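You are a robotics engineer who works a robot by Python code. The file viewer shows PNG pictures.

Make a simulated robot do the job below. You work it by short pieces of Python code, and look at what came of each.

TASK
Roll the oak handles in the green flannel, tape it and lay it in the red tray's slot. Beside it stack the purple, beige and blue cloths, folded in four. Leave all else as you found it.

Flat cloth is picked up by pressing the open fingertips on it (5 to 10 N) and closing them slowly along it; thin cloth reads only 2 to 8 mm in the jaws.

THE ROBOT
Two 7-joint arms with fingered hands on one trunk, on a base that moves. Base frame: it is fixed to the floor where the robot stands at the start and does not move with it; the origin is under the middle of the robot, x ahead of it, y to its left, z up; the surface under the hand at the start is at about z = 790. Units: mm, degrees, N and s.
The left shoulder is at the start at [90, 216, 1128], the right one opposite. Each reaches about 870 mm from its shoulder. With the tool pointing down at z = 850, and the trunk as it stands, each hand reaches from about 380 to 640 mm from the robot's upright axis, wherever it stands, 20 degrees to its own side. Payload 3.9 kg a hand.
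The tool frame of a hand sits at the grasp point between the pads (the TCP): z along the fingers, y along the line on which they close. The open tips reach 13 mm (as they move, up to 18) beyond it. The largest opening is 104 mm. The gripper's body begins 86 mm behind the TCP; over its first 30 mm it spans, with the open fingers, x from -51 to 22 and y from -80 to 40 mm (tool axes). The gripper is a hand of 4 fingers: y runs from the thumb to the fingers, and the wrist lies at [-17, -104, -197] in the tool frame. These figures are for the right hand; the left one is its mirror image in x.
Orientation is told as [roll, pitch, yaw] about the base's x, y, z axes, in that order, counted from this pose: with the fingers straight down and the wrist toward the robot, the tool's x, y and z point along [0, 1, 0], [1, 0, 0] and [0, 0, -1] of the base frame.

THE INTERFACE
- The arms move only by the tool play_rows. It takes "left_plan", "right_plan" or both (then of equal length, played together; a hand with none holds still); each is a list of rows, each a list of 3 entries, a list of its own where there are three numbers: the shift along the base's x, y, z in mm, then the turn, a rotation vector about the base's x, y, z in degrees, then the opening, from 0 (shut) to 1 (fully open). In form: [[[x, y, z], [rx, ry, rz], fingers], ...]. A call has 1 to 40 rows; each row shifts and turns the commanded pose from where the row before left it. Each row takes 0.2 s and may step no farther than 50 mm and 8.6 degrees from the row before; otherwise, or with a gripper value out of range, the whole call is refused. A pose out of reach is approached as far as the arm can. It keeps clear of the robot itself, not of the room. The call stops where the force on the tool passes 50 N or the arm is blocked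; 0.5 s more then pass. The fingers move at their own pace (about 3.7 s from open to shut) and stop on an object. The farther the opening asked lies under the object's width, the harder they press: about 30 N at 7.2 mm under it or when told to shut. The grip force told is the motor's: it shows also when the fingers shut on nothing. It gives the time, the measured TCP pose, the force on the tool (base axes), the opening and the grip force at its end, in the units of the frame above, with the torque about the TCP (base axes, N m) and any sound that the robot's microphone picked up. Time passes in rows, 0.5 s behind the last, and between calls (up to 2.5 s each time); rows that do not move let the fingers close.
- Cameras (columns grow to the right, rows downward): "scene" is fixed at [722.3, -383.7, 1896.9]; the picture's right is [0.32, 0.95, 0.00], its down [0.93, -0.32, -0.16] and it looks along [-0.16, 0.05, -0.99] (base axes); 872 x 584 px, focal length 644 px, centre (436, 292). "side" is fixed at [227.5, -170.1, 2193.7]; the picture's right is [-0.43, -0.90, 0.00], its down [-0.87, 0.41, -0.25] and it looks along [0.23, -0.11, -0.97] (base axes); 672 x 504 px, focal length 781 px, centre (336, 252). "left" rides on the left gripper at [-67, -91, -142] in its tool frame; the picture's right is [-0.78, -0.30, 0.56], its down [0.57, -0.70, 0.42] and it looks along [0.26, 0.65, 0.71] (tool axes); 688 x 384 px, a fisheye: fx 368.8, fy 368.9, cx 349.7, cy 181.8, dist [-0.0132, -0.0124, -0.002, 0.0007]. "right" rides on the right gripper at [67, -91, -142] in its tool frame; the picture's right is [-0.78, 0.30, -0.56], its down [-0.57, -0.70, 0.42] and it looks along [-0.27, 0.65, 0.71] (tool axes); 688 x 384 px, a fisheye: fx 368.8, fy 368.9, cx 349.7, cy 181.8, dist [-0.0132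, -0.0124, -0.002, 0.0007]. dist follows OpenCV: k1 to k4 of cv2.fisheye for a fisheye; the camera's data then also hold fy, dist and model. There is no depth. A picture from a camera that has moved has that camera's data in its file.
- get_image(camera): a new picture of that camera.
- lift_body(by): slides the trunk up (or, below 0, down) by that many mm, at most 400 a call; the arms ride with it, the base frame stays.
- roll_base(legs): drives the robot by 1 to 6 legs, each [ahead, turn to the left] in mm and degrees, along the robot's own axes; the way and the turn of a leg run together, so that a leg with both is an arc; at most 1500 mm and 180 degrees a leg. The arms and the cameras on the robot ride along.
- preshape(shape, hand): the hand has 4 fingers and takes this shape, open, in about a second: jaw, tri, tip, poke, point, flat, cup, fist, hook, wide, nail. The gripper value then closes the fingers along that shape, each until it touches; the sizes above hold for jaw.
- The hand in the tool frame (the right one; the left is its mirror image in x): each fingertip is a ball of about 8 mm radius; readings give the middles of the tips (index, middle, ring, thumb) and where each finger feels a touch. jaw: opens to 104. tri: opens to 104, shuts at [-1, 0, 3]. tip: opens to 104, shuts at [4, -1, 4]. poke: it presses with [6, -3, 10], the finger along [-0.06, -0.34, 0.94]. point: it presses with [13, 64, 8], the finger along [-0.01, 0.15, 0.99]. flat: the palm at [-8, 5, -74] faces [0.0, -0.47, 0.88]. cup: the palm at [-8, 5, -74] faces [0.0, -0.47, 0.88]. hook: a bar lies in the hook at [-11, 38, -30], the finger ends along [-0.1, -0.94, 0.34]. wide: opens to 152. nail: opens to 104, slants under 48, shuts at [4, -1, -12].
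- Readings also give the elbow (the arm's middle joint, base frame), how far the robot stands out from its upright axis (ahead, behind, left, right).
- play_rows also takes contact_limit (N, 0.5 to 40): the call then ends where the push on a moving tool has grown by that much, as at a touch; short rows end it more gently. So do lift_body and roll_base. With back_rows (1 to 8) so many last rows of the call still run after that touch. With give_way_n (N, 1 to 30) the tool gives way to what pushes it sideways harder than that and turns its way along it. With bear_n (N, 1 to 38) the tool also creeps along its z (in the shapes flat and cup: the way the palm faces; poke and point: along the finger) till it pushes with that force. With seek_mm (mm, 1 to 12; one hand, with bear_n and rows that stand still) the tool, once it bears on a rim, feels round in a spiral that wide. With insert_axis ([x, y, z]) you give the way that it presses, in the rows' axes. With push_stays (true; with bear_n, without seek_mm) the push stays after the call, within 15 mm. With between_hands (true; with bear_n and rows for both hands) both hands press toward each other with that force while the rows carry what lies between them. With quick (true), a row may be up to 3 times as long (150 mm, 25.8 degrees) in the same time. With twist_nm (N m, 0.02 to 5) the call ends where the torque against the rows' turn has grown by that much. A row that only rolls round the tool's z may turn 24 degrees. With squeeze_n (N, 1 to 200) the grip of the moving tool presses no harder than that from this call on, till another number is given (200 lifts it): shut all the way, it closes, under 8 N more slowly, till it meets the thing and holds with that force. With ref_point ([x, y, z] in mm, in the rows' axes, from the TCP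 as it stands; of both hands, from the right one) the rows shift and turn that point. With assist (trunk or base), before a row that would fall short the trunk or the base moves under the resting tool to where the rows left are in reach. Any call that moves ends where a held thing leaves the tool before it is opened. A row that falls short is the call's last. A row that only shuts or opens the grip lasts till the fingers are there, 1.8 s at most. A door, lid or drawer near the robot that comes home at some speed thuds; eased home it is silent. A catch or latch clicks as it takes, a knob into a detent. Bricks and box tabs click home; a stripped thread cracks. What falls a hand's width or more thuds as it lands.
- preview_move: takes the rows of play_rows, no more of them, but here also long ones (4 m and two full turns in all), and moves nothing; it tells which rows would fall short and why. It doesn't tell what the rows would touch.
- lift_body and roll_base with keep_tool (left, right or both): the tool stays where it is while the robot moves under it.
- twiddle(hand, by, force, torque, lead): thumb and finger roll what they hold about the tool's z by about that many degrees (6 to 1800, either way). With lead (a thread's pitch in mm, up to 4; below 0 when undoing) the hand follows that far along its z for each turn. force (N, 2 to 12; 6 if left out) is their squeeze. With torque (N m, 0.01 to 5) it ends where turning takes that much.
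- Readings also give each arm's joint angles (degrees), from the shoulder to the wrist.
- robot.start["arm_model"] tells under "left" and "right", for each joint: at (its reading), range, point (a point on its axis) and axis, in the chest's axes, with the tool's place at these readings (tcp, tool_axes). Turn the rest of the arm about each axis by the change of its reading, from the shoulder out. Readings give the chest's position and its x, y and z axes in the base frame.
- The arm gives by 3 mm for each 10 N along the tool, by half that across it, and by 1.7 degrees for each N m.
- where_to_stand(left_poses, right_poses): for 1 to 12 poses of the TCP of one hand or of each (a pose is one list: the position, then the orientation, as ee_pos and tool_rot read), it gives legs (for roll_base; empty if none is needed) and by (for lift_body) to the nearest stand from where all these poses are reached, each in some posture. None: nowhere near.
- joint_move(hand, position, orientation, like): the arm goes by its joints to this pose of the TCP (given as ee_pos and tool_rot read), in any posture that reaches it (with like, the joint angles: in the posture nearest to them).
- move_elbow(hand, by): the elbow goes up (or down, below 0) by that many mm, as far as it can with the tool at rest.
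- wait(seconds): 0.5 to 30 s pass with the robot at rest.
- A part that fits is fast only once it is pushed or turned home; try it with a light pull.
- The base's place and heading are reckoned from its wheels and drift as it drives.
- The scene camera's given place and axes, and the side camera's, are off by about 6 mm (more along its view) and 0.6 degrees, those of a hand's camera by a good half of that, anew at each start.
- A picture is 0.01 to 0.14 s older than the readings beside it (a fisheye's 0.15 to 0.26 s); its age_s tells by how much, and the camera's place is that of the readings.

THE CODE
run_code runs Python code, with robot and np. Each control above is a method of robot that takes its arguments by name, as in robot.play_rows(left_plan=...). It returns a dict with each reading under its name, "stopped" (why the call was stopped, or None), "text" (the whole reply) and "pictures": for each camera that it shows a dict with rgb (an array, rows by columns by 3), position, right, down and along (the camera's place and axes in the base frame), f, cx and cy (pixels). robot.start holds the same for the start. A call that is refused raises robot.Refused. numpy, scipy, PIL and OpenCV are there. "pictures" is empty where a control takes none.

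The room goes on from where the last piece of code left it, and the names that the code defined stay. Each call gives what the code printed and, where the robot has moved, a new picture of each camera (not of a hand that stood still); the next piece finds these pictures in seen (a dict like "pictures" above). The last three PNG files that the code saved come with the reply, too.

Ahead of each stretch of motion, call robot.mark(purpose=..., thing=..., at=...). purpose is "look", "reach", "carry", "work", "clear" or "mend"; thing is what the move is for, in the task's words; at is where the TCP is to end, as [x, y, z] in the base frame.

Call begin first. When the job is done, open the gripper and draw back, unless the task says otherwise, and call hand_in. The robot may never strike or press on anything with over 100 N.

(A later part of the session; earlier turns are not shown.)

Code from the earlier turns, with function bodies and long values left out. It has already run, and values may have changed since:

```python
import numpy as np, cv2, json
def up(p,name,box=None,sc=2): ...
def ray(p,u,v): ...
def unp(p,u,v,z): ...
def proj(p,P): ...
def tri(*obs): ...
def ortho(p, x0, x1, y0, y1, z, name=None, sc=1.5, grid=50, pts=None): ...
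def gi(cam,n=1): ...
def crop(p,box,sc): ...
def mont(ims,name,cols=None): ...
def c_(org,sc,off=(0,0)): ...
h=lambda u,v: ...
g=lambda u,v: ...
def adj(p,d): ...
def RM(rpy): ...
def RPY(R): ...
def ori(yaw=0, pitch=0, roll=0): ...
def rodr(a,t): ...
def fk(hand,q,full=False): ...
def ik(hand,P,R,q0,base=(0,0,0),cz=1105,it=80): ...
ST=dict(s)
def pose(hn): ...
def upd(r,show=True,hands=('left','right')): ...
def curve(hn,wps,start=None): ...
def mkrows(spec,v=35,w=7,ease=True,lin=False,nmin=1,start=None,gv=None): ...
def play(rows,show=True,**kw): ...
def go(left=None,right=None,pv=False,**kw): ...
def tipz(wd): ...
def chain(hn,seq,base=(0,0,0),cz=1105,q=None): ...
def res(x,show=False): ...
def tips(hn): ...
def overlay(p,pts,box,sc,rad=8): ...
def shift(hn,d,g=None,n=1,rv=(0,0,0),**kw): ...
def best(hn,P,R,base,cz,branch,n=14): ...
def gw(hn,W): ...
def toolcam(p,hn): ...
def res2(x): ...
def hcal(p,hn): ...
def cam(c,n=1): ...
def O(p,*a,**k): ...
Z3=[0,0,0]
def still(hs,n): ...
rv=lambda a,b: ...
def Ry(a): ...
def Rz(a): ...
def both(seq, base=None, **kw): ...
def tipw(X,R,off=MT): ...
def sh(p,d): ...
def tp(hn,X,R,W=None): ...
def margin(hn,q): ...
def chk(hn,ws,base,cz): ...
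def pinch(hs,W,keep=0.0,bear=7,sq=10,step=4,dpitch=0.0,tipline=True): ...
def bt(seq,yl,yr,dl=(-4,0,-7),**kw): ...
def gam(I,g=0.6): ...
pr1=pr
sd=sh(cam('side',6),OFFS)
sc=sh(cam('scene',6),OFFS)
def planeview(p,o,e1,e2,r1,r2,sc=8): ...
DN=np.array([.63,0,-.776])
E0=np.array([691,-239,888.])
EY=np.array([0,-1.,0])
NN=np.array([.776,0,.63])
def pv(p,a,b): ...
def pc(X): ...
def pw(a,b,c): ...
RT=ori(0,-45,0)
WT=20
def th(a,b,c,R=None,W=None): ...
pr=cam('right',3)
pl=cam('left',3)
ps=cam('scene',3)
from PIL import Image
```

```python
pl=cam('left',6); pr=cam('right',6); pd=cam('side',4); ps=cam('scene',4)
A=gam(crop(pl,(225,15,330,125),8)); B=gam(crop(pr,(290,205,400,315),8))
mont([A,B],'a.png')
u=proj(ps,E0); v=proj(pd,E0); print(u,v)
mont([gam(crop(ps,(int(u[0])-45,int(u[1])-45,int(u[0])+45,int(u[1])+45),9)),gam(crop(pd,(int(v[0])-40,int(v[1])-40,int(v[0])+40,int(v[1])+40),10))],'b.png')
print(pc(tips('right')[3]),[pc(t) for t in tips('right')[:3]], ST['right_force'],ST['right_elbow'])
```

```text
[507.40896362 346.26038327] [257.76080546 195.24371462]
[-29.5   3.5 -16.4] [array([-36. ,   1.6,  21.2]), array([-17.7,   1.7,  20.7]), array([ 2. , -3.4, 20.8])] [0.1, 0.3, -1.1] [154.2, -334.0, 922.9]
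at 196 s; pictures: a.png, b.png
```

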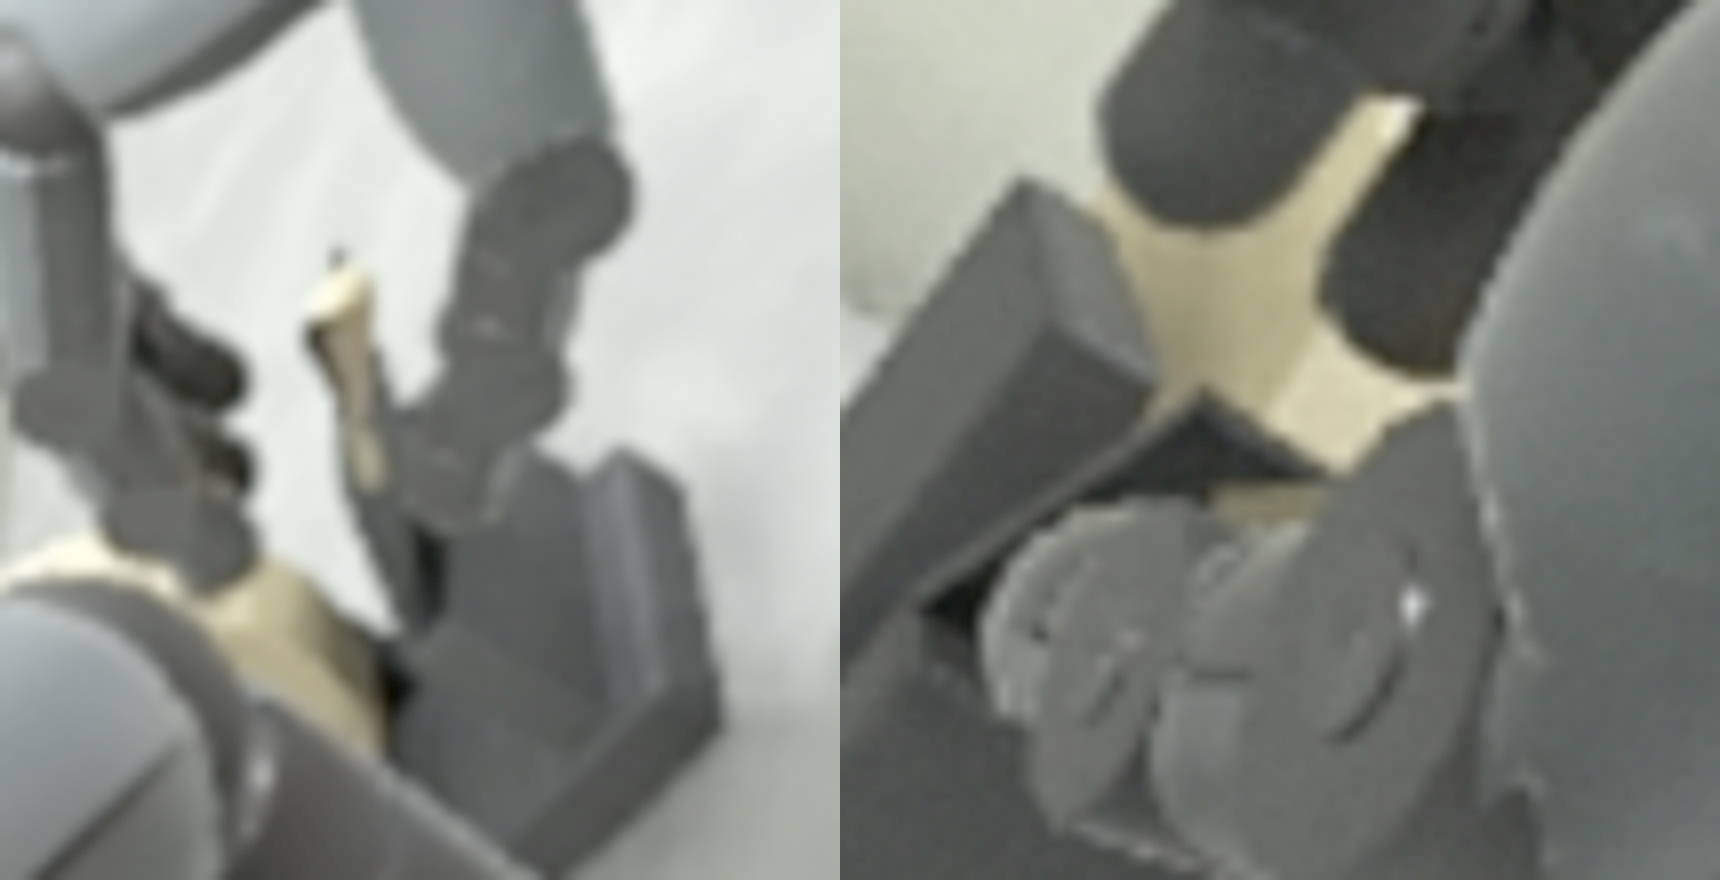

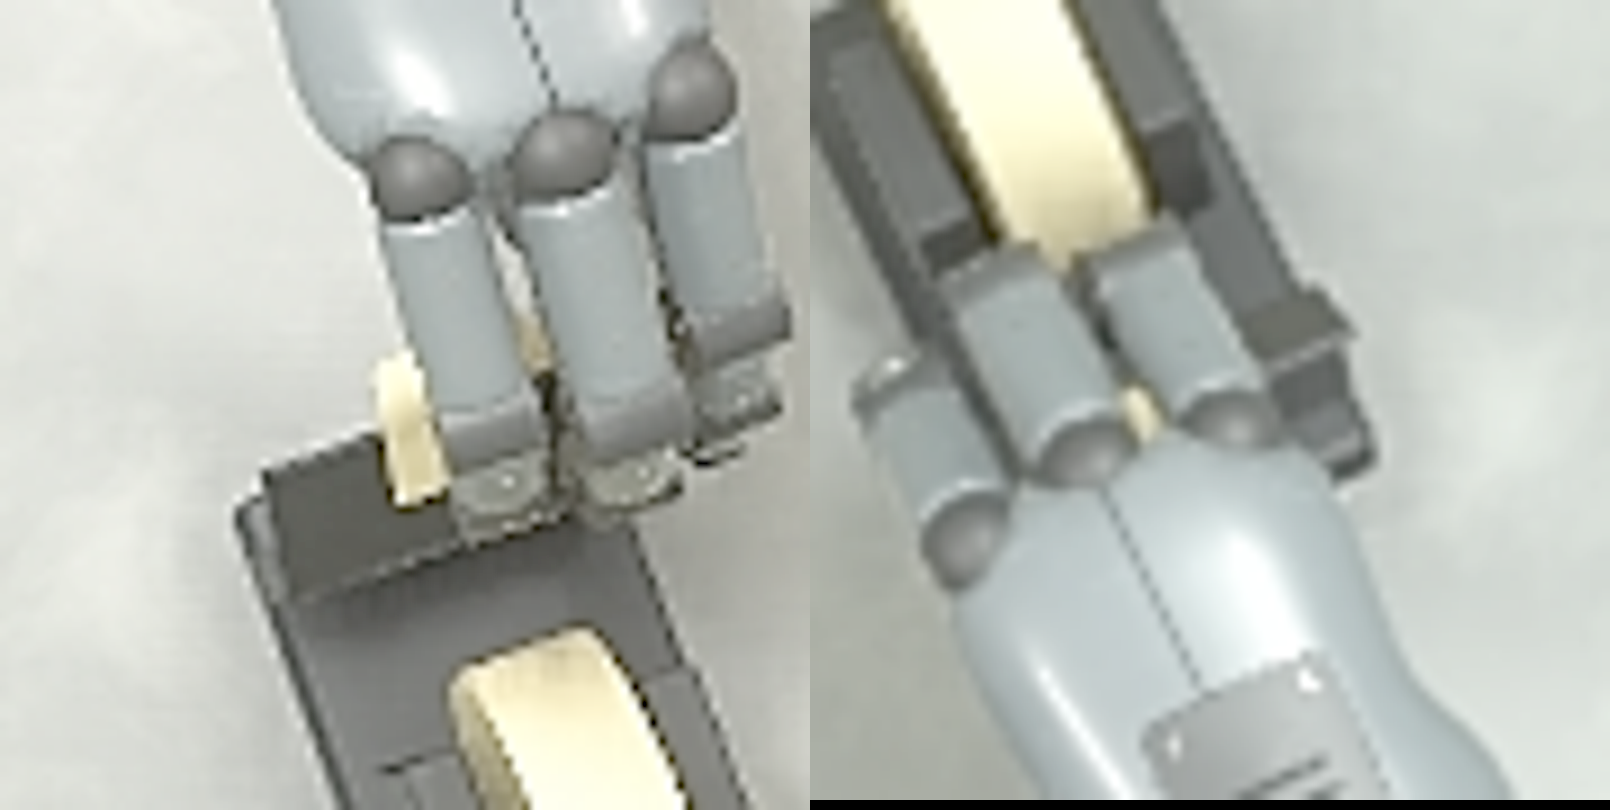

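```python
robot.mark(purpose='mend',thing='tape strip folded round the dispenser plate',at=[697,-210,894])
r=shift('right',NN*8,n=8,contact_limit=1.2)
print(pc(tips('right')[3]),ST['right_force'],ST.get('right_touch'))
print(r['text'][:1500])
pl=cam('left',6); pr=cam('right',6)
A=gam(crop(pl,(225,15,330,125),8)); B=gam(crop(pr,(290,205,400,315),8))
mont([A,B],'a.png')
```

```text
t 197.7 stopped: None base [16.9, -0.8, -0.0] chest z 1183.4
  right [698.9, -210.3, 895.1] [0.5, -45.1, -0.3] F [-0.9, 0.5, -1.2] w 20.9 gf 0.1 elb [161.0, -335.0, 925.0] q [9, 26, -23, 93, -43, -25, 72]
   | right_touch: [-, -, -, [-0.3, -12.1, 3.5]]
   | right joints allow a turn about the tool's z of: [60.0, -340.0]
[-29.    3.9  -9.2] [-0.9, 0.5, -1.2] [None, None, None, [-0.3, -12.1, 3.5]]
time: 197.7
left_ee_pos: [588.0, 79.8, 925.0]
left_tool_rot: [10.2, 0.1, -80.2]
left_force: [-0.3, -0.2, -0.5]
left_moment: [-0.02, -0.07, 0.02]
left_grip_width: 15.0
left_gripper_force: 0.0
left_shape: jaw
left_fingertips: [[-8.2, 15.1, 4.4], [10.8, 14.7, 2.3], [31.4, 15.0, -0.7], [-1.0, -16.5, 3.5]]
left_joint angles: [33.1, 34.3, -26.1, 108.8, 63.3, -80.3, -34.7]
left_elbow: [273.8, 356.0, 997.8]
right_ee_pos: [698.9, -210.3, 895.1]
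right_tool_rot: [0.5, -45.1, -0.3]
right_force: [-0.9, 0.5, -1.2]
right_moment: [-0.01, -0.12, -0.09]
right_grip_width: 20.9
right_gripper_force: 0.1
right_shape: jaw
right_fingertips: [[7.2, 18.4, 4.1], [-11.1, 17.9, 4.1], [-30.7, 18.6, -1.1], [0.2, -20.2, 2.3]]
right_touch: [-, -, -, [-0.3, -12.1, 3.5]]
right_joint angles: [8.9, 25.5, -22.7, 92.6, -43.1, -25.4, 71.8]
right_elbow: [161.0, -335.0, 925.0]
right joints allow a turn about the tool's z of: [60.0, -340.0]
trunk travel left (down, up): [-637.0, 303.0]
robot x, y, heading: [16.9, -0.8, -0.0]
stands out: [710.0, 240.0, 430.0, 410.0]
chest position: [16.7, -0.0, 1183.4]
chest axes: [[1.0, -0.0008, 0.0], [0.0008, 1.0, 0.0001], [0.0, -0.0001, 1.0]]
at 198 s; pictures: scene, right, side, a.png
```

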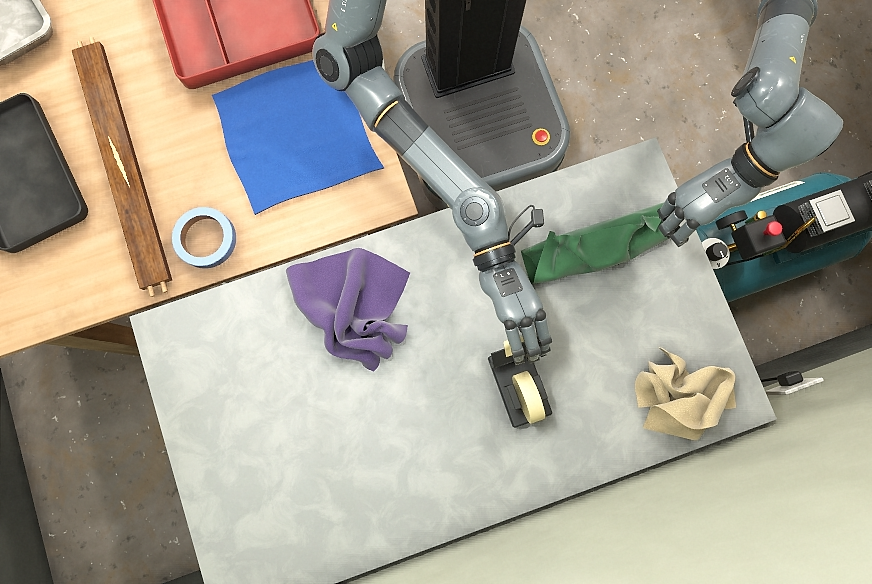

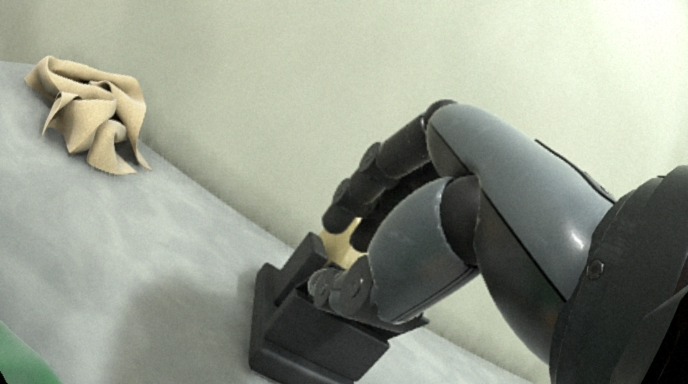

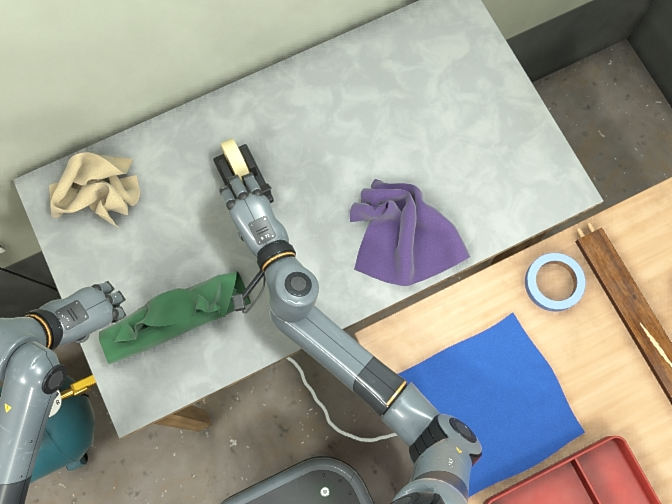

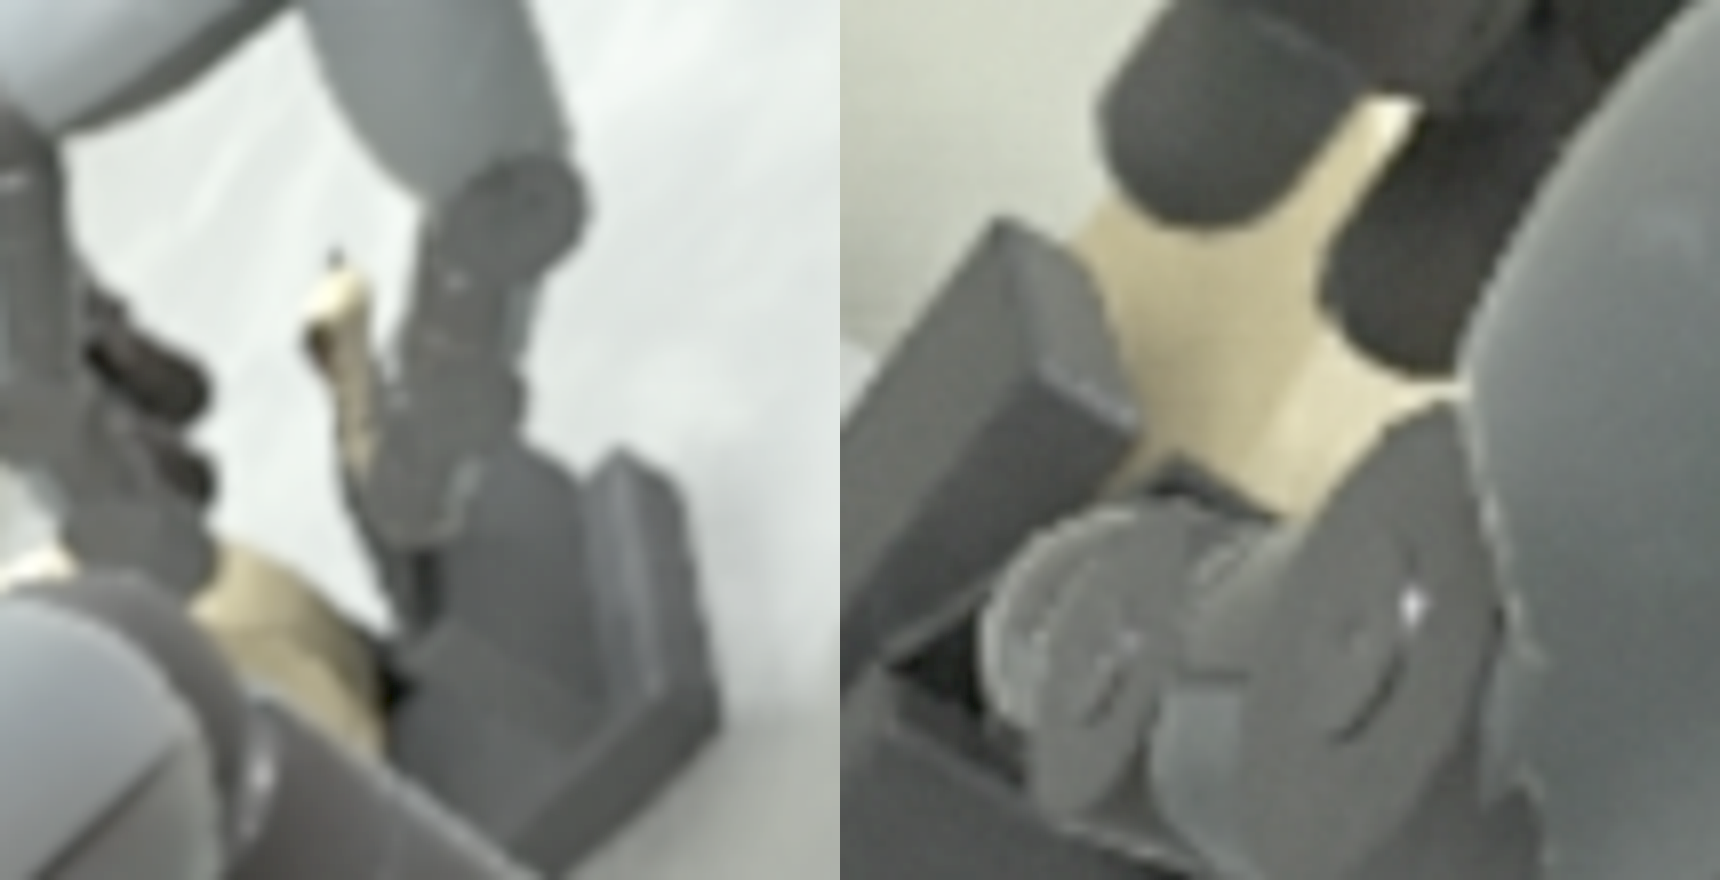

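```python
r=shift('right',EY*15+NN*1.0,n=6,contact_limit=5)
print(pc(tips('right')[3]),ST['right_force'],ST.get('right_touch'))
pl=cam('left',6); pr=cam('right',6); ps=cam('scene',4)
A=gam(crop(pl,(225,15,330,125),6)); B=gam(crop(pr,(290,205,400,315),6))
C=gam(crop(ps,(462,301,552,391),7))
mont([A,B,C],'a.png')
```

```text
t 199.4 stopped: None base [16.9, -0.8, -0.1] chest z 1183.4
  right [698.8, -224.9, 895.3] [0.5, -45.1, -0.3] F [-2.5, 2.7, -2.7] w 19.8 gf 0.1 elb [157.9, -342.0, 928.1] q [8, 27, -22, 93, -42, -24, 72]
   | right joints allow a turn about the tool's z of: [60.0, -330.0]
[-14.4   3.7  -9.2] [-2.5, 2.7, -2.7] [None, None, None, [-0.3, -12.1, 3.5]]
at 199 s; pictures: scene, right, side, a.png
```

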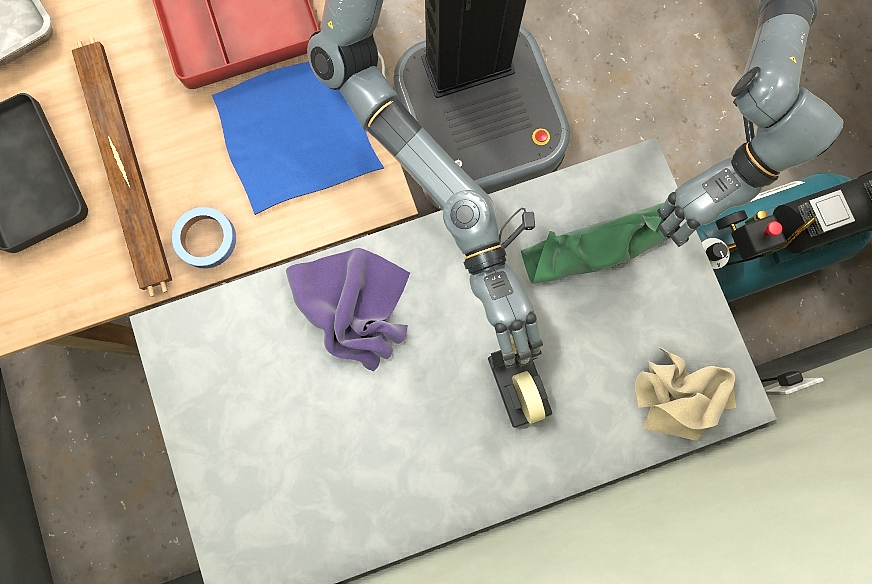

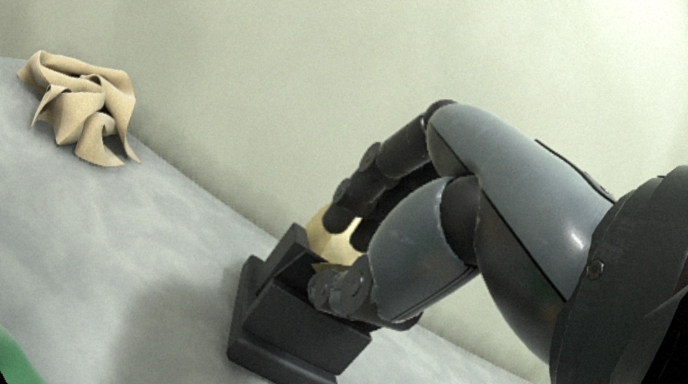

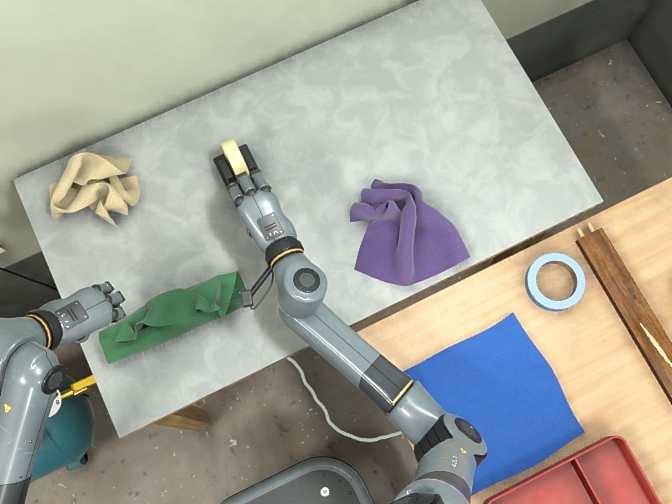

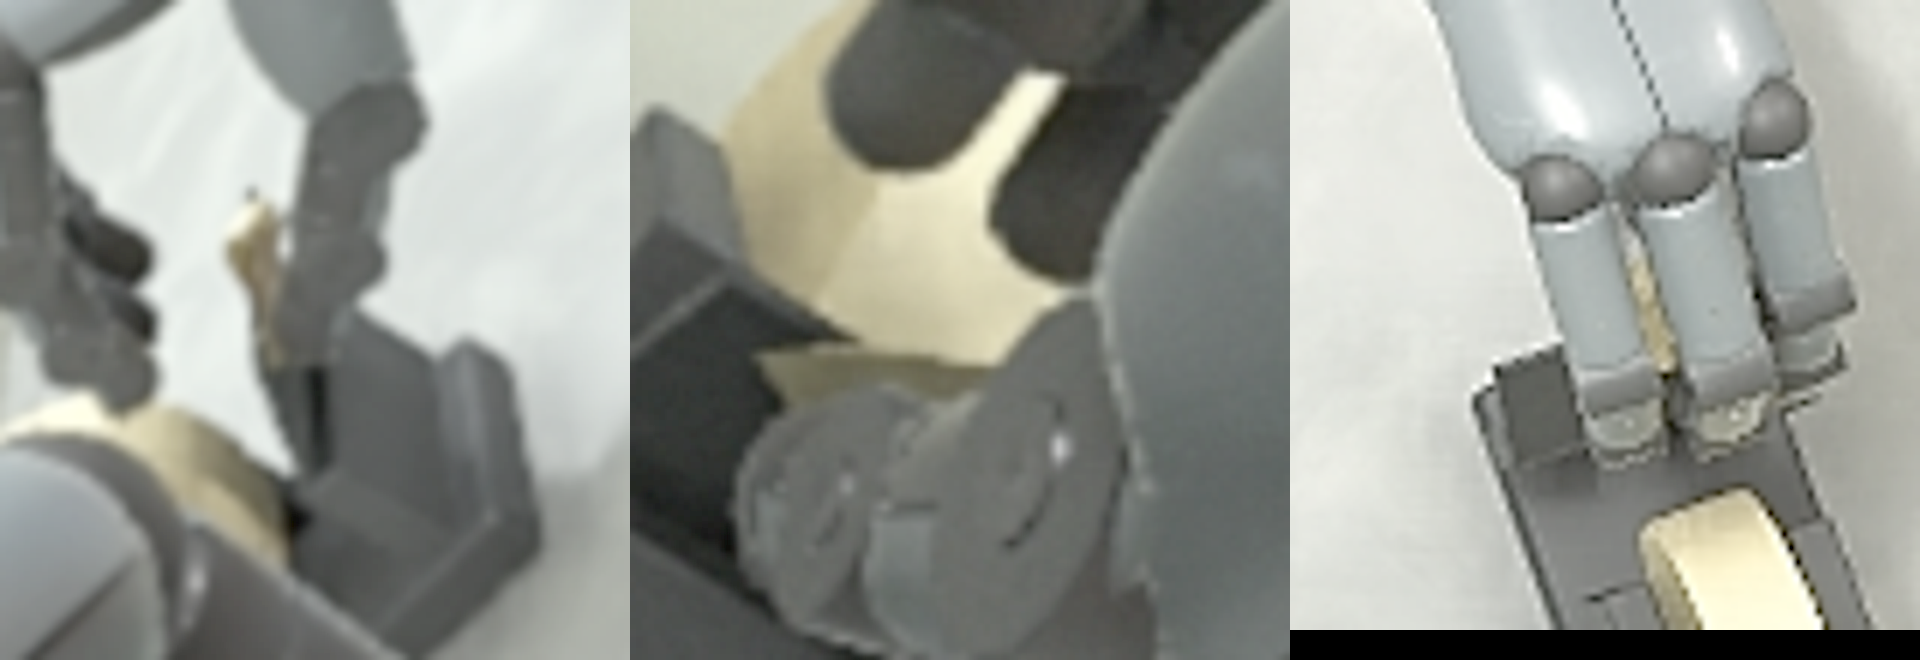

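```python
r=shift('right',-DN*13+EY*6,n=6,contact_limit=6)
print(pc(tips('right')[3]),ST['right_force'])
print([l for l in r['text'].split('\n') if 'touch' in l])
pl=cam('left',6); pr=cam('right',6); ps=cam('scene',4)
A=gam(crop(pl,(225,15,330,125),6)); B=gam(crop(pr,(290,205,400,325),6))
C=gam(crop(ps,(462,301,552,391),7))
mont([A,B,C],'a.png')
```

```text
t 201.1 stopped: None base [16.9, -0.8, -0.1] chest z 1183.5
  right [691.3, -231.5, 906.7] [0.5, -45.1, -0.3] F [-0.3, 0.6, -0.6] w 19.3 gf 0.0 elb [153.1, -354.1, 931.9] q [7, 30, -22, 96, -39, -26, 70]
   | right joints allow a turn about the tool's z of: [60.0, -330.0]
[ -7.8 -10.8  -1.9] [-0.3, 0.6, -0.6]
[]
at 201 s; pictures: scene, right, side, a.png
```

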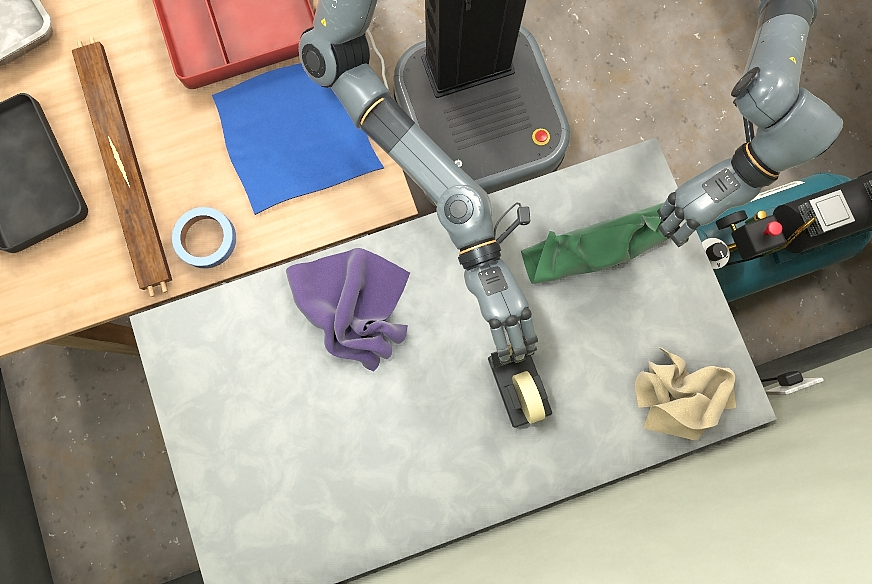

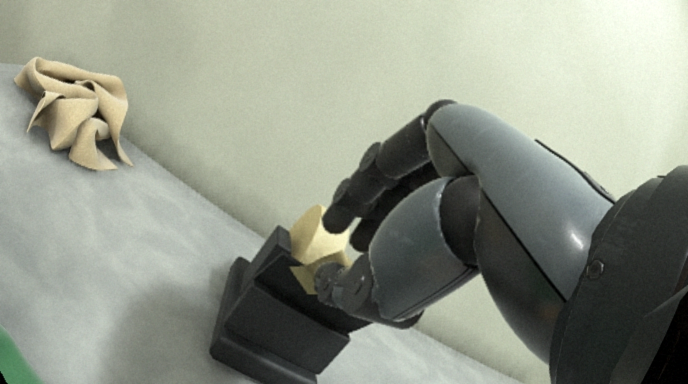

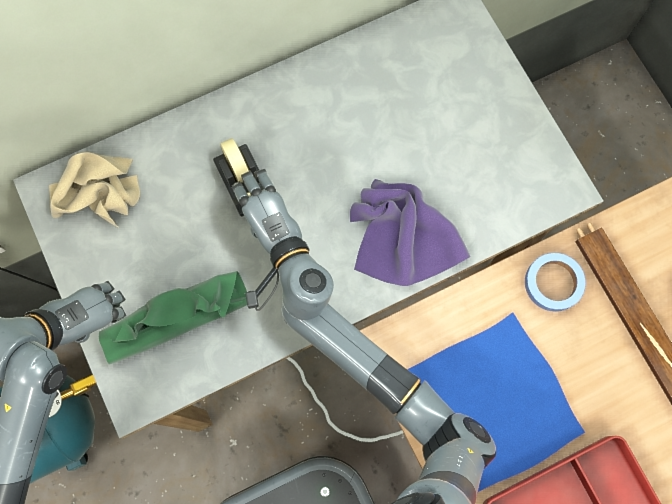

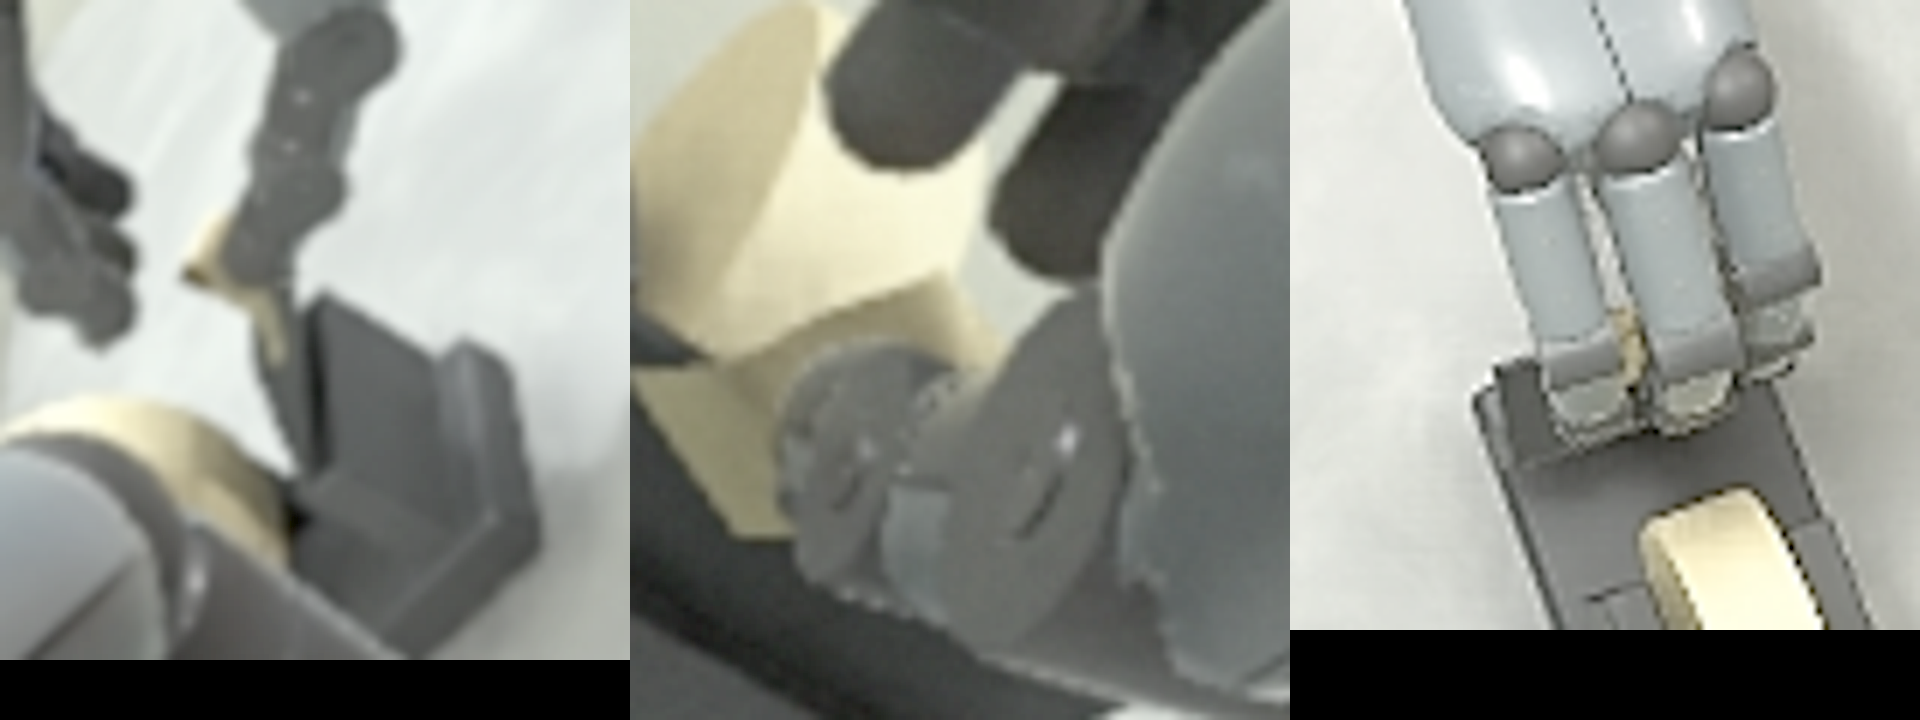

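```python
print(ST['right_fingertips'],ST['right_grip_width'])
pl=cam('left',12); pr=cam('right',12)
A=gam(crop(pl,(240,35,295,90),16)); B=gam(crop(pr,(280,225,370,315),10))
mont([A,B],'a.png')
print(pl['position'],pc(pl['position']),pr['position'],pc(pr['position']))
```

```text
[[7.2, 18.4, 4.1], [-11.1, 17.9, 4.1], [-30.7, 18.6, -1.1], [0.2, -14.2, 2.0]] 19.3
[ 482.80924063  158.65316323 1048.19576589] [-397.7 -255.5  -60.6] [ 524.21353306 -166.1291839   945.42270815] [ -72.9 -149.6  -93.2]
at 201 s; pictures: a.png
```

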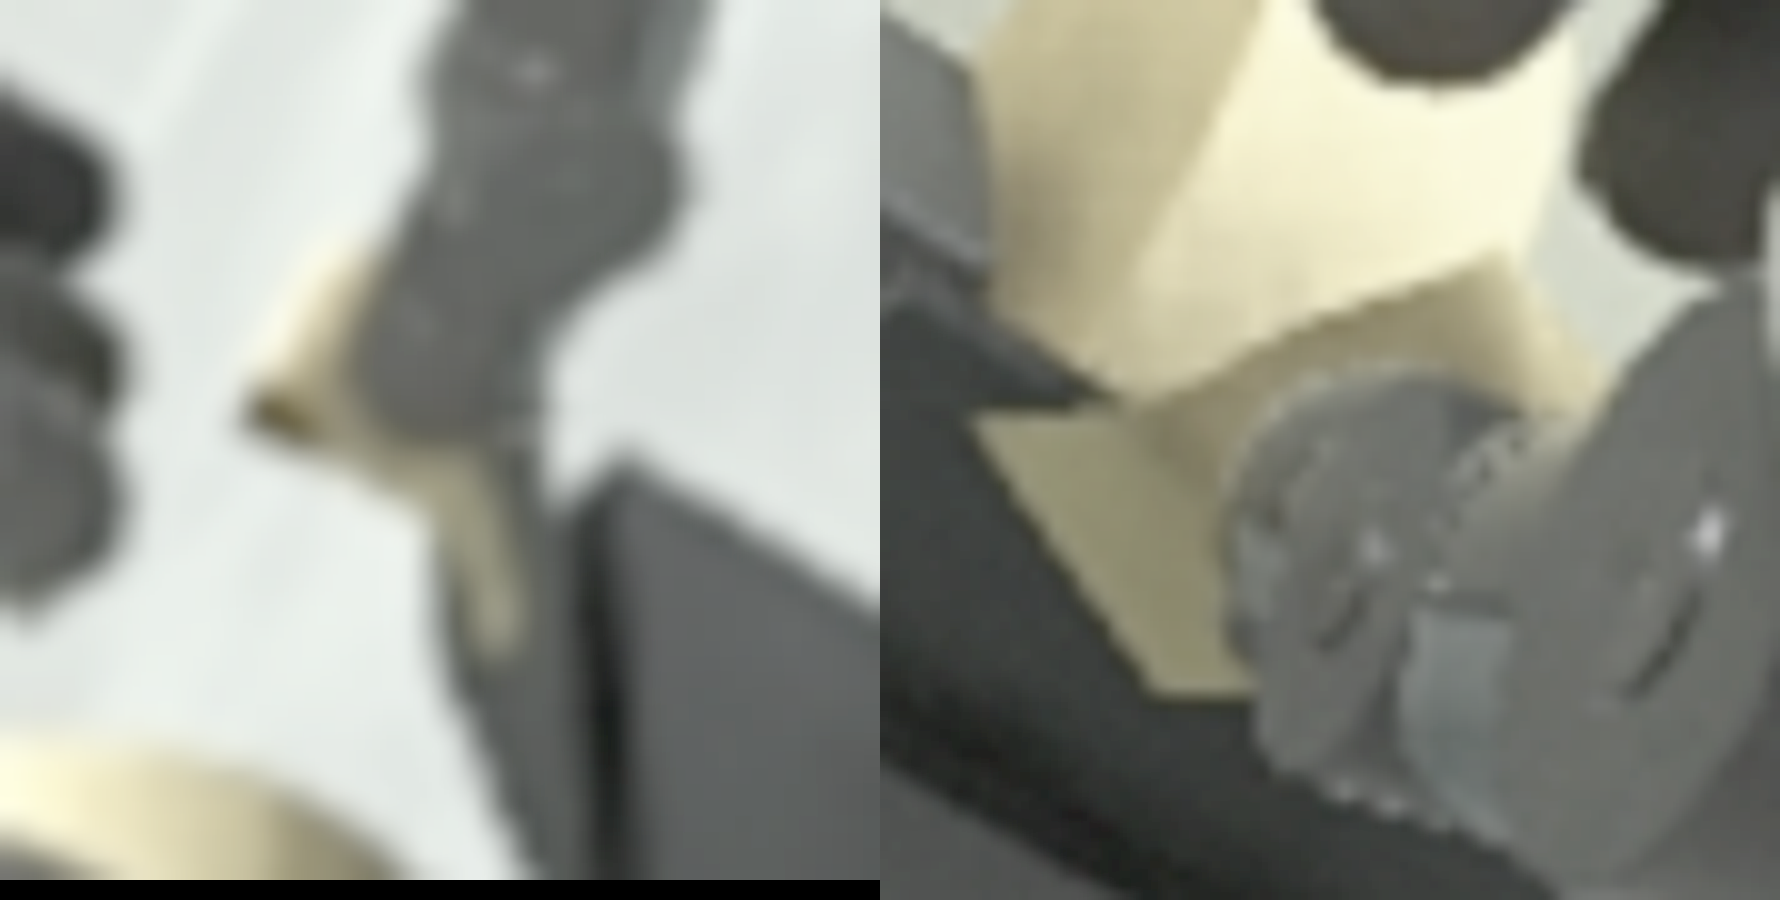

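```python
X=pw(-5,-8.5,0.8)-RT@np.array([0,-0.5,3.5])
go(right=[(X,RT,gw('right',16))],v=4)
print([pc(t) for t in tips('right')])
pl=cam('left',6); pr=cam('right',6)
A=gam(crop(pl,(235,25,305,100),11)); B=gam(crop(pr,(280,215,380,315),8))
mont([A,B],'a.png')
```

```text
t 202.4 stopped: None base [16.9, -0.8, -0.0] chest z 1183.4
  right [684.5, -233.3, 897.6] [-0.3, -45.0, 0.3] F [-0.1, 0.7, -0.9] w 15.9 gf 0.0 elb [145.0, -352.1, 929.0] q [6, 29, -21, 96, -41, -25, 71]
   | right joints allow a turn about the tool's z of: [60.0, -330.0]
[array([-13.7,  -9. ,  17.6]), array([ 5.7, -9.5, 16.8]), array([ 25.7, -13.2,  16.2]), array([ -5.4,  -6.9, -14.7])]
at 202 s; pictures: scene, right, side, a.png
```

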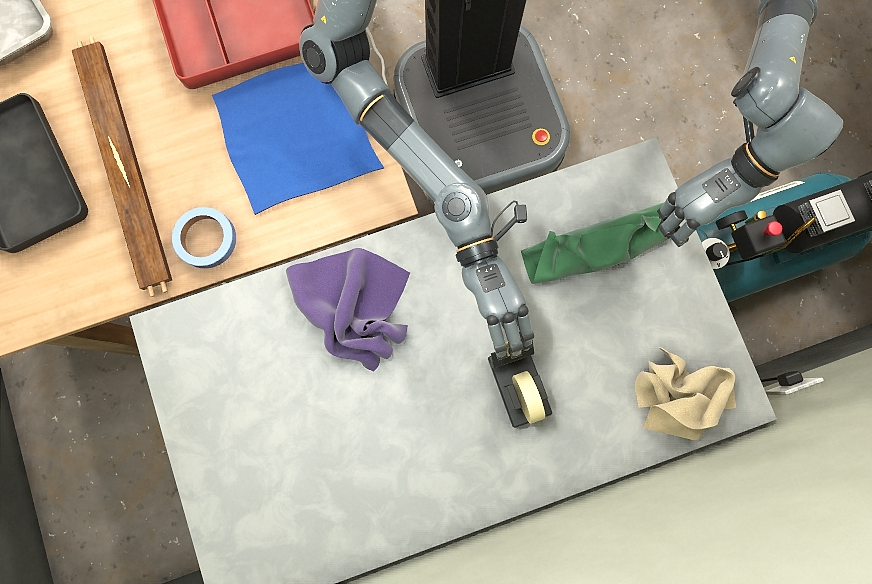

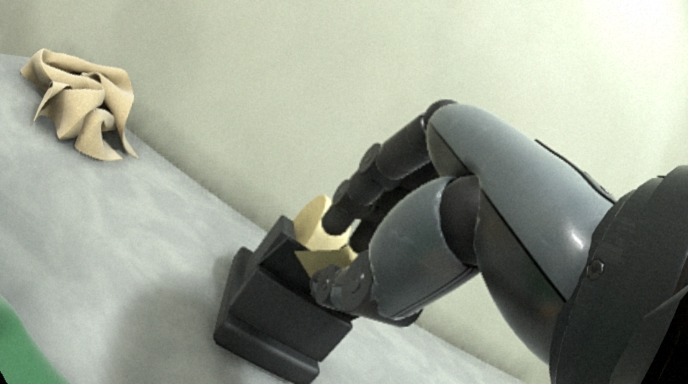

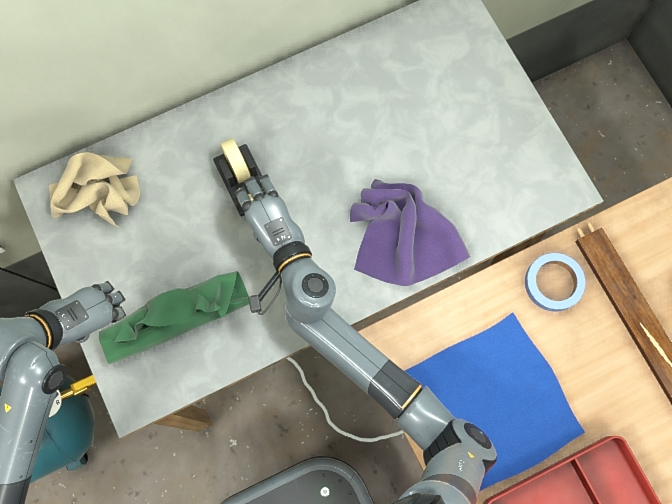

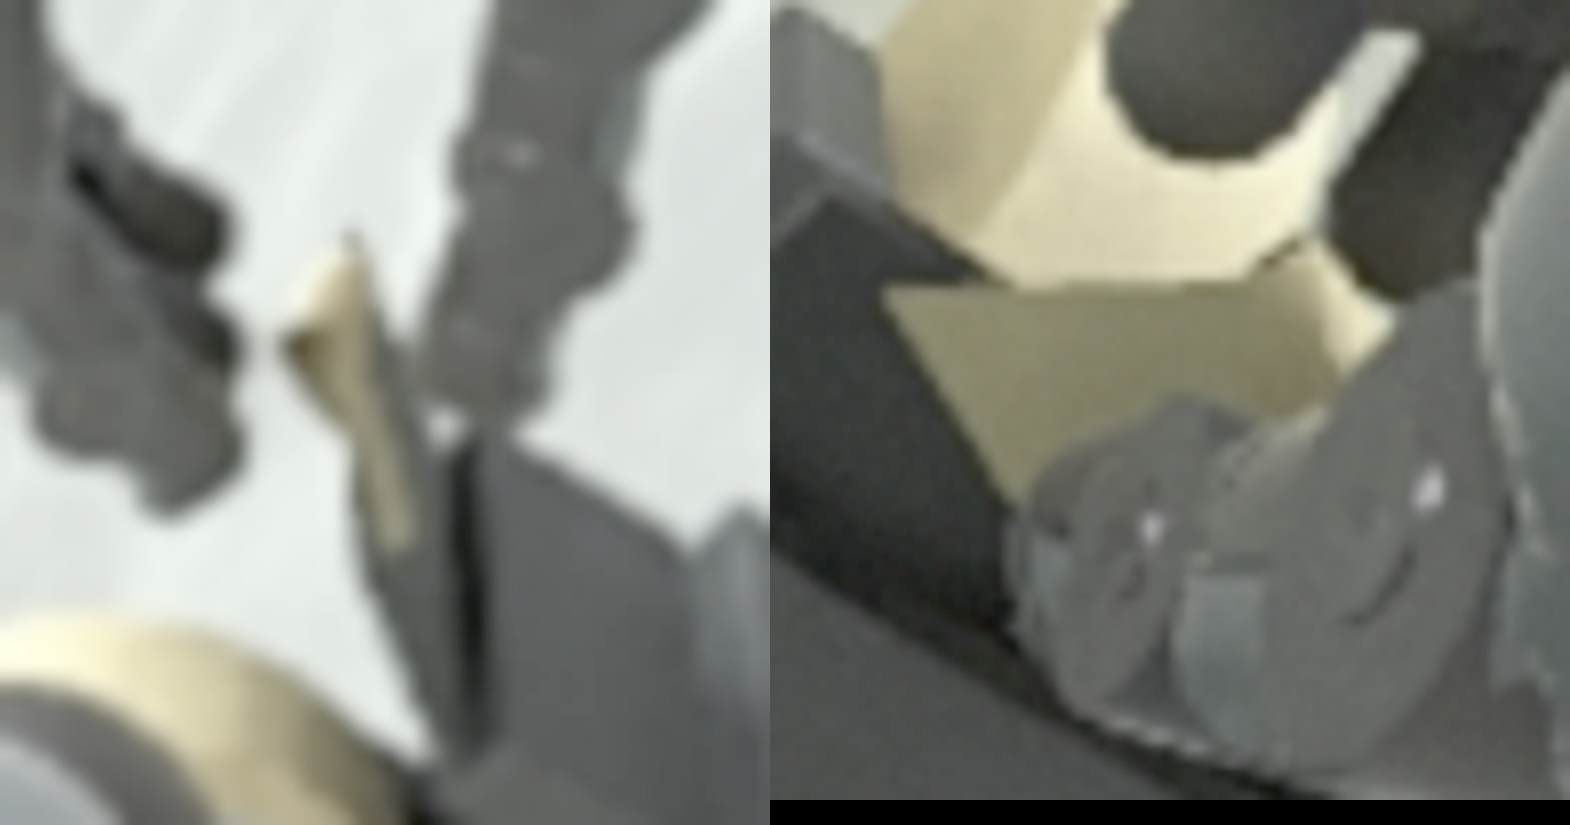

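```python
rows=[[Z3,Z3,gw('right',12.5)],[Z3,Z3,0.0],[Z3,Z3,0.0],[Z3,Z3,0.0],[Z3,Z3,0.0]]
r=play({'right_plan':rows},squeeze_n=25)
print([l for l in r['text'].split('\n') if l.startswith('right_') ])
print([pc(t) for t in tips('right')])
pl=cam('left',6); pr=cam('right',6)
A=gam(crop(pl,(235,25,305,100),11)); B=gam(crop(pr,(280,215,380,315),8))
mont([A,B],'a.png')
```

```text
t 204.8 stopped: None base [17.0, -0.8, -0.0] chest z 1183.4
  right [684.3, -233.6, 897.9] [-0.4, -45.0, 0.4] F [1.6, 1.9, 1.5] w 0.0 gf 4.9 elb [143.9, -352.1, 929.0] q [6, 29, -21, 96, -41, -24, 71]
   | left_mean force: [-0.16, -0.09, -0.42]
   | right_mean force: [0.53, 1.32, 0.29]
   | right_touch: [-, [-11.5, 1.6, 12.1], -, -]
   | right joints allow a turn about the tool's z of: [60.0, -330.0]
['right_ee_pos: [684.3, -233.6, 897.9]', 'right_tool_rot: [-0.4, -45.0, 0.4]', 'right_force: [1.6, 1.9, 1.5]', 'right_mean force: [0.53, 1.32, 0.29]', 'right_moment: [-0.03, -0.17, -0.07]', 'right_grip_width: 0.0', 'right_gripper_force: 4.9', 'right_shape: jaw', 'right_fingertips: [[7.4, 2.7, 4.1], [-11.1, 4.7, 6.4], [-29.3, 1.6, 0.3], [-0.9, -8.0, 3.8]]', 'right_touch: [-, [-11.5, 1.6, 12.1], -, -]', 'right_joint angles: [5.6, 28.8, -21.2, 96.2, -40.6, -24.5, 70.8]', 'right_elbow: [143.9, -352.1, 929.0]']
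[array([-12.8,  -8.1,   4.1]), array([ 5.7, -6.1,  6.4]), array([ 23.9, -11.8,   2.8]), array([-4.5, -7.3, -6.5])]
at 205 s; pictures: scene, right, side, a.png
```

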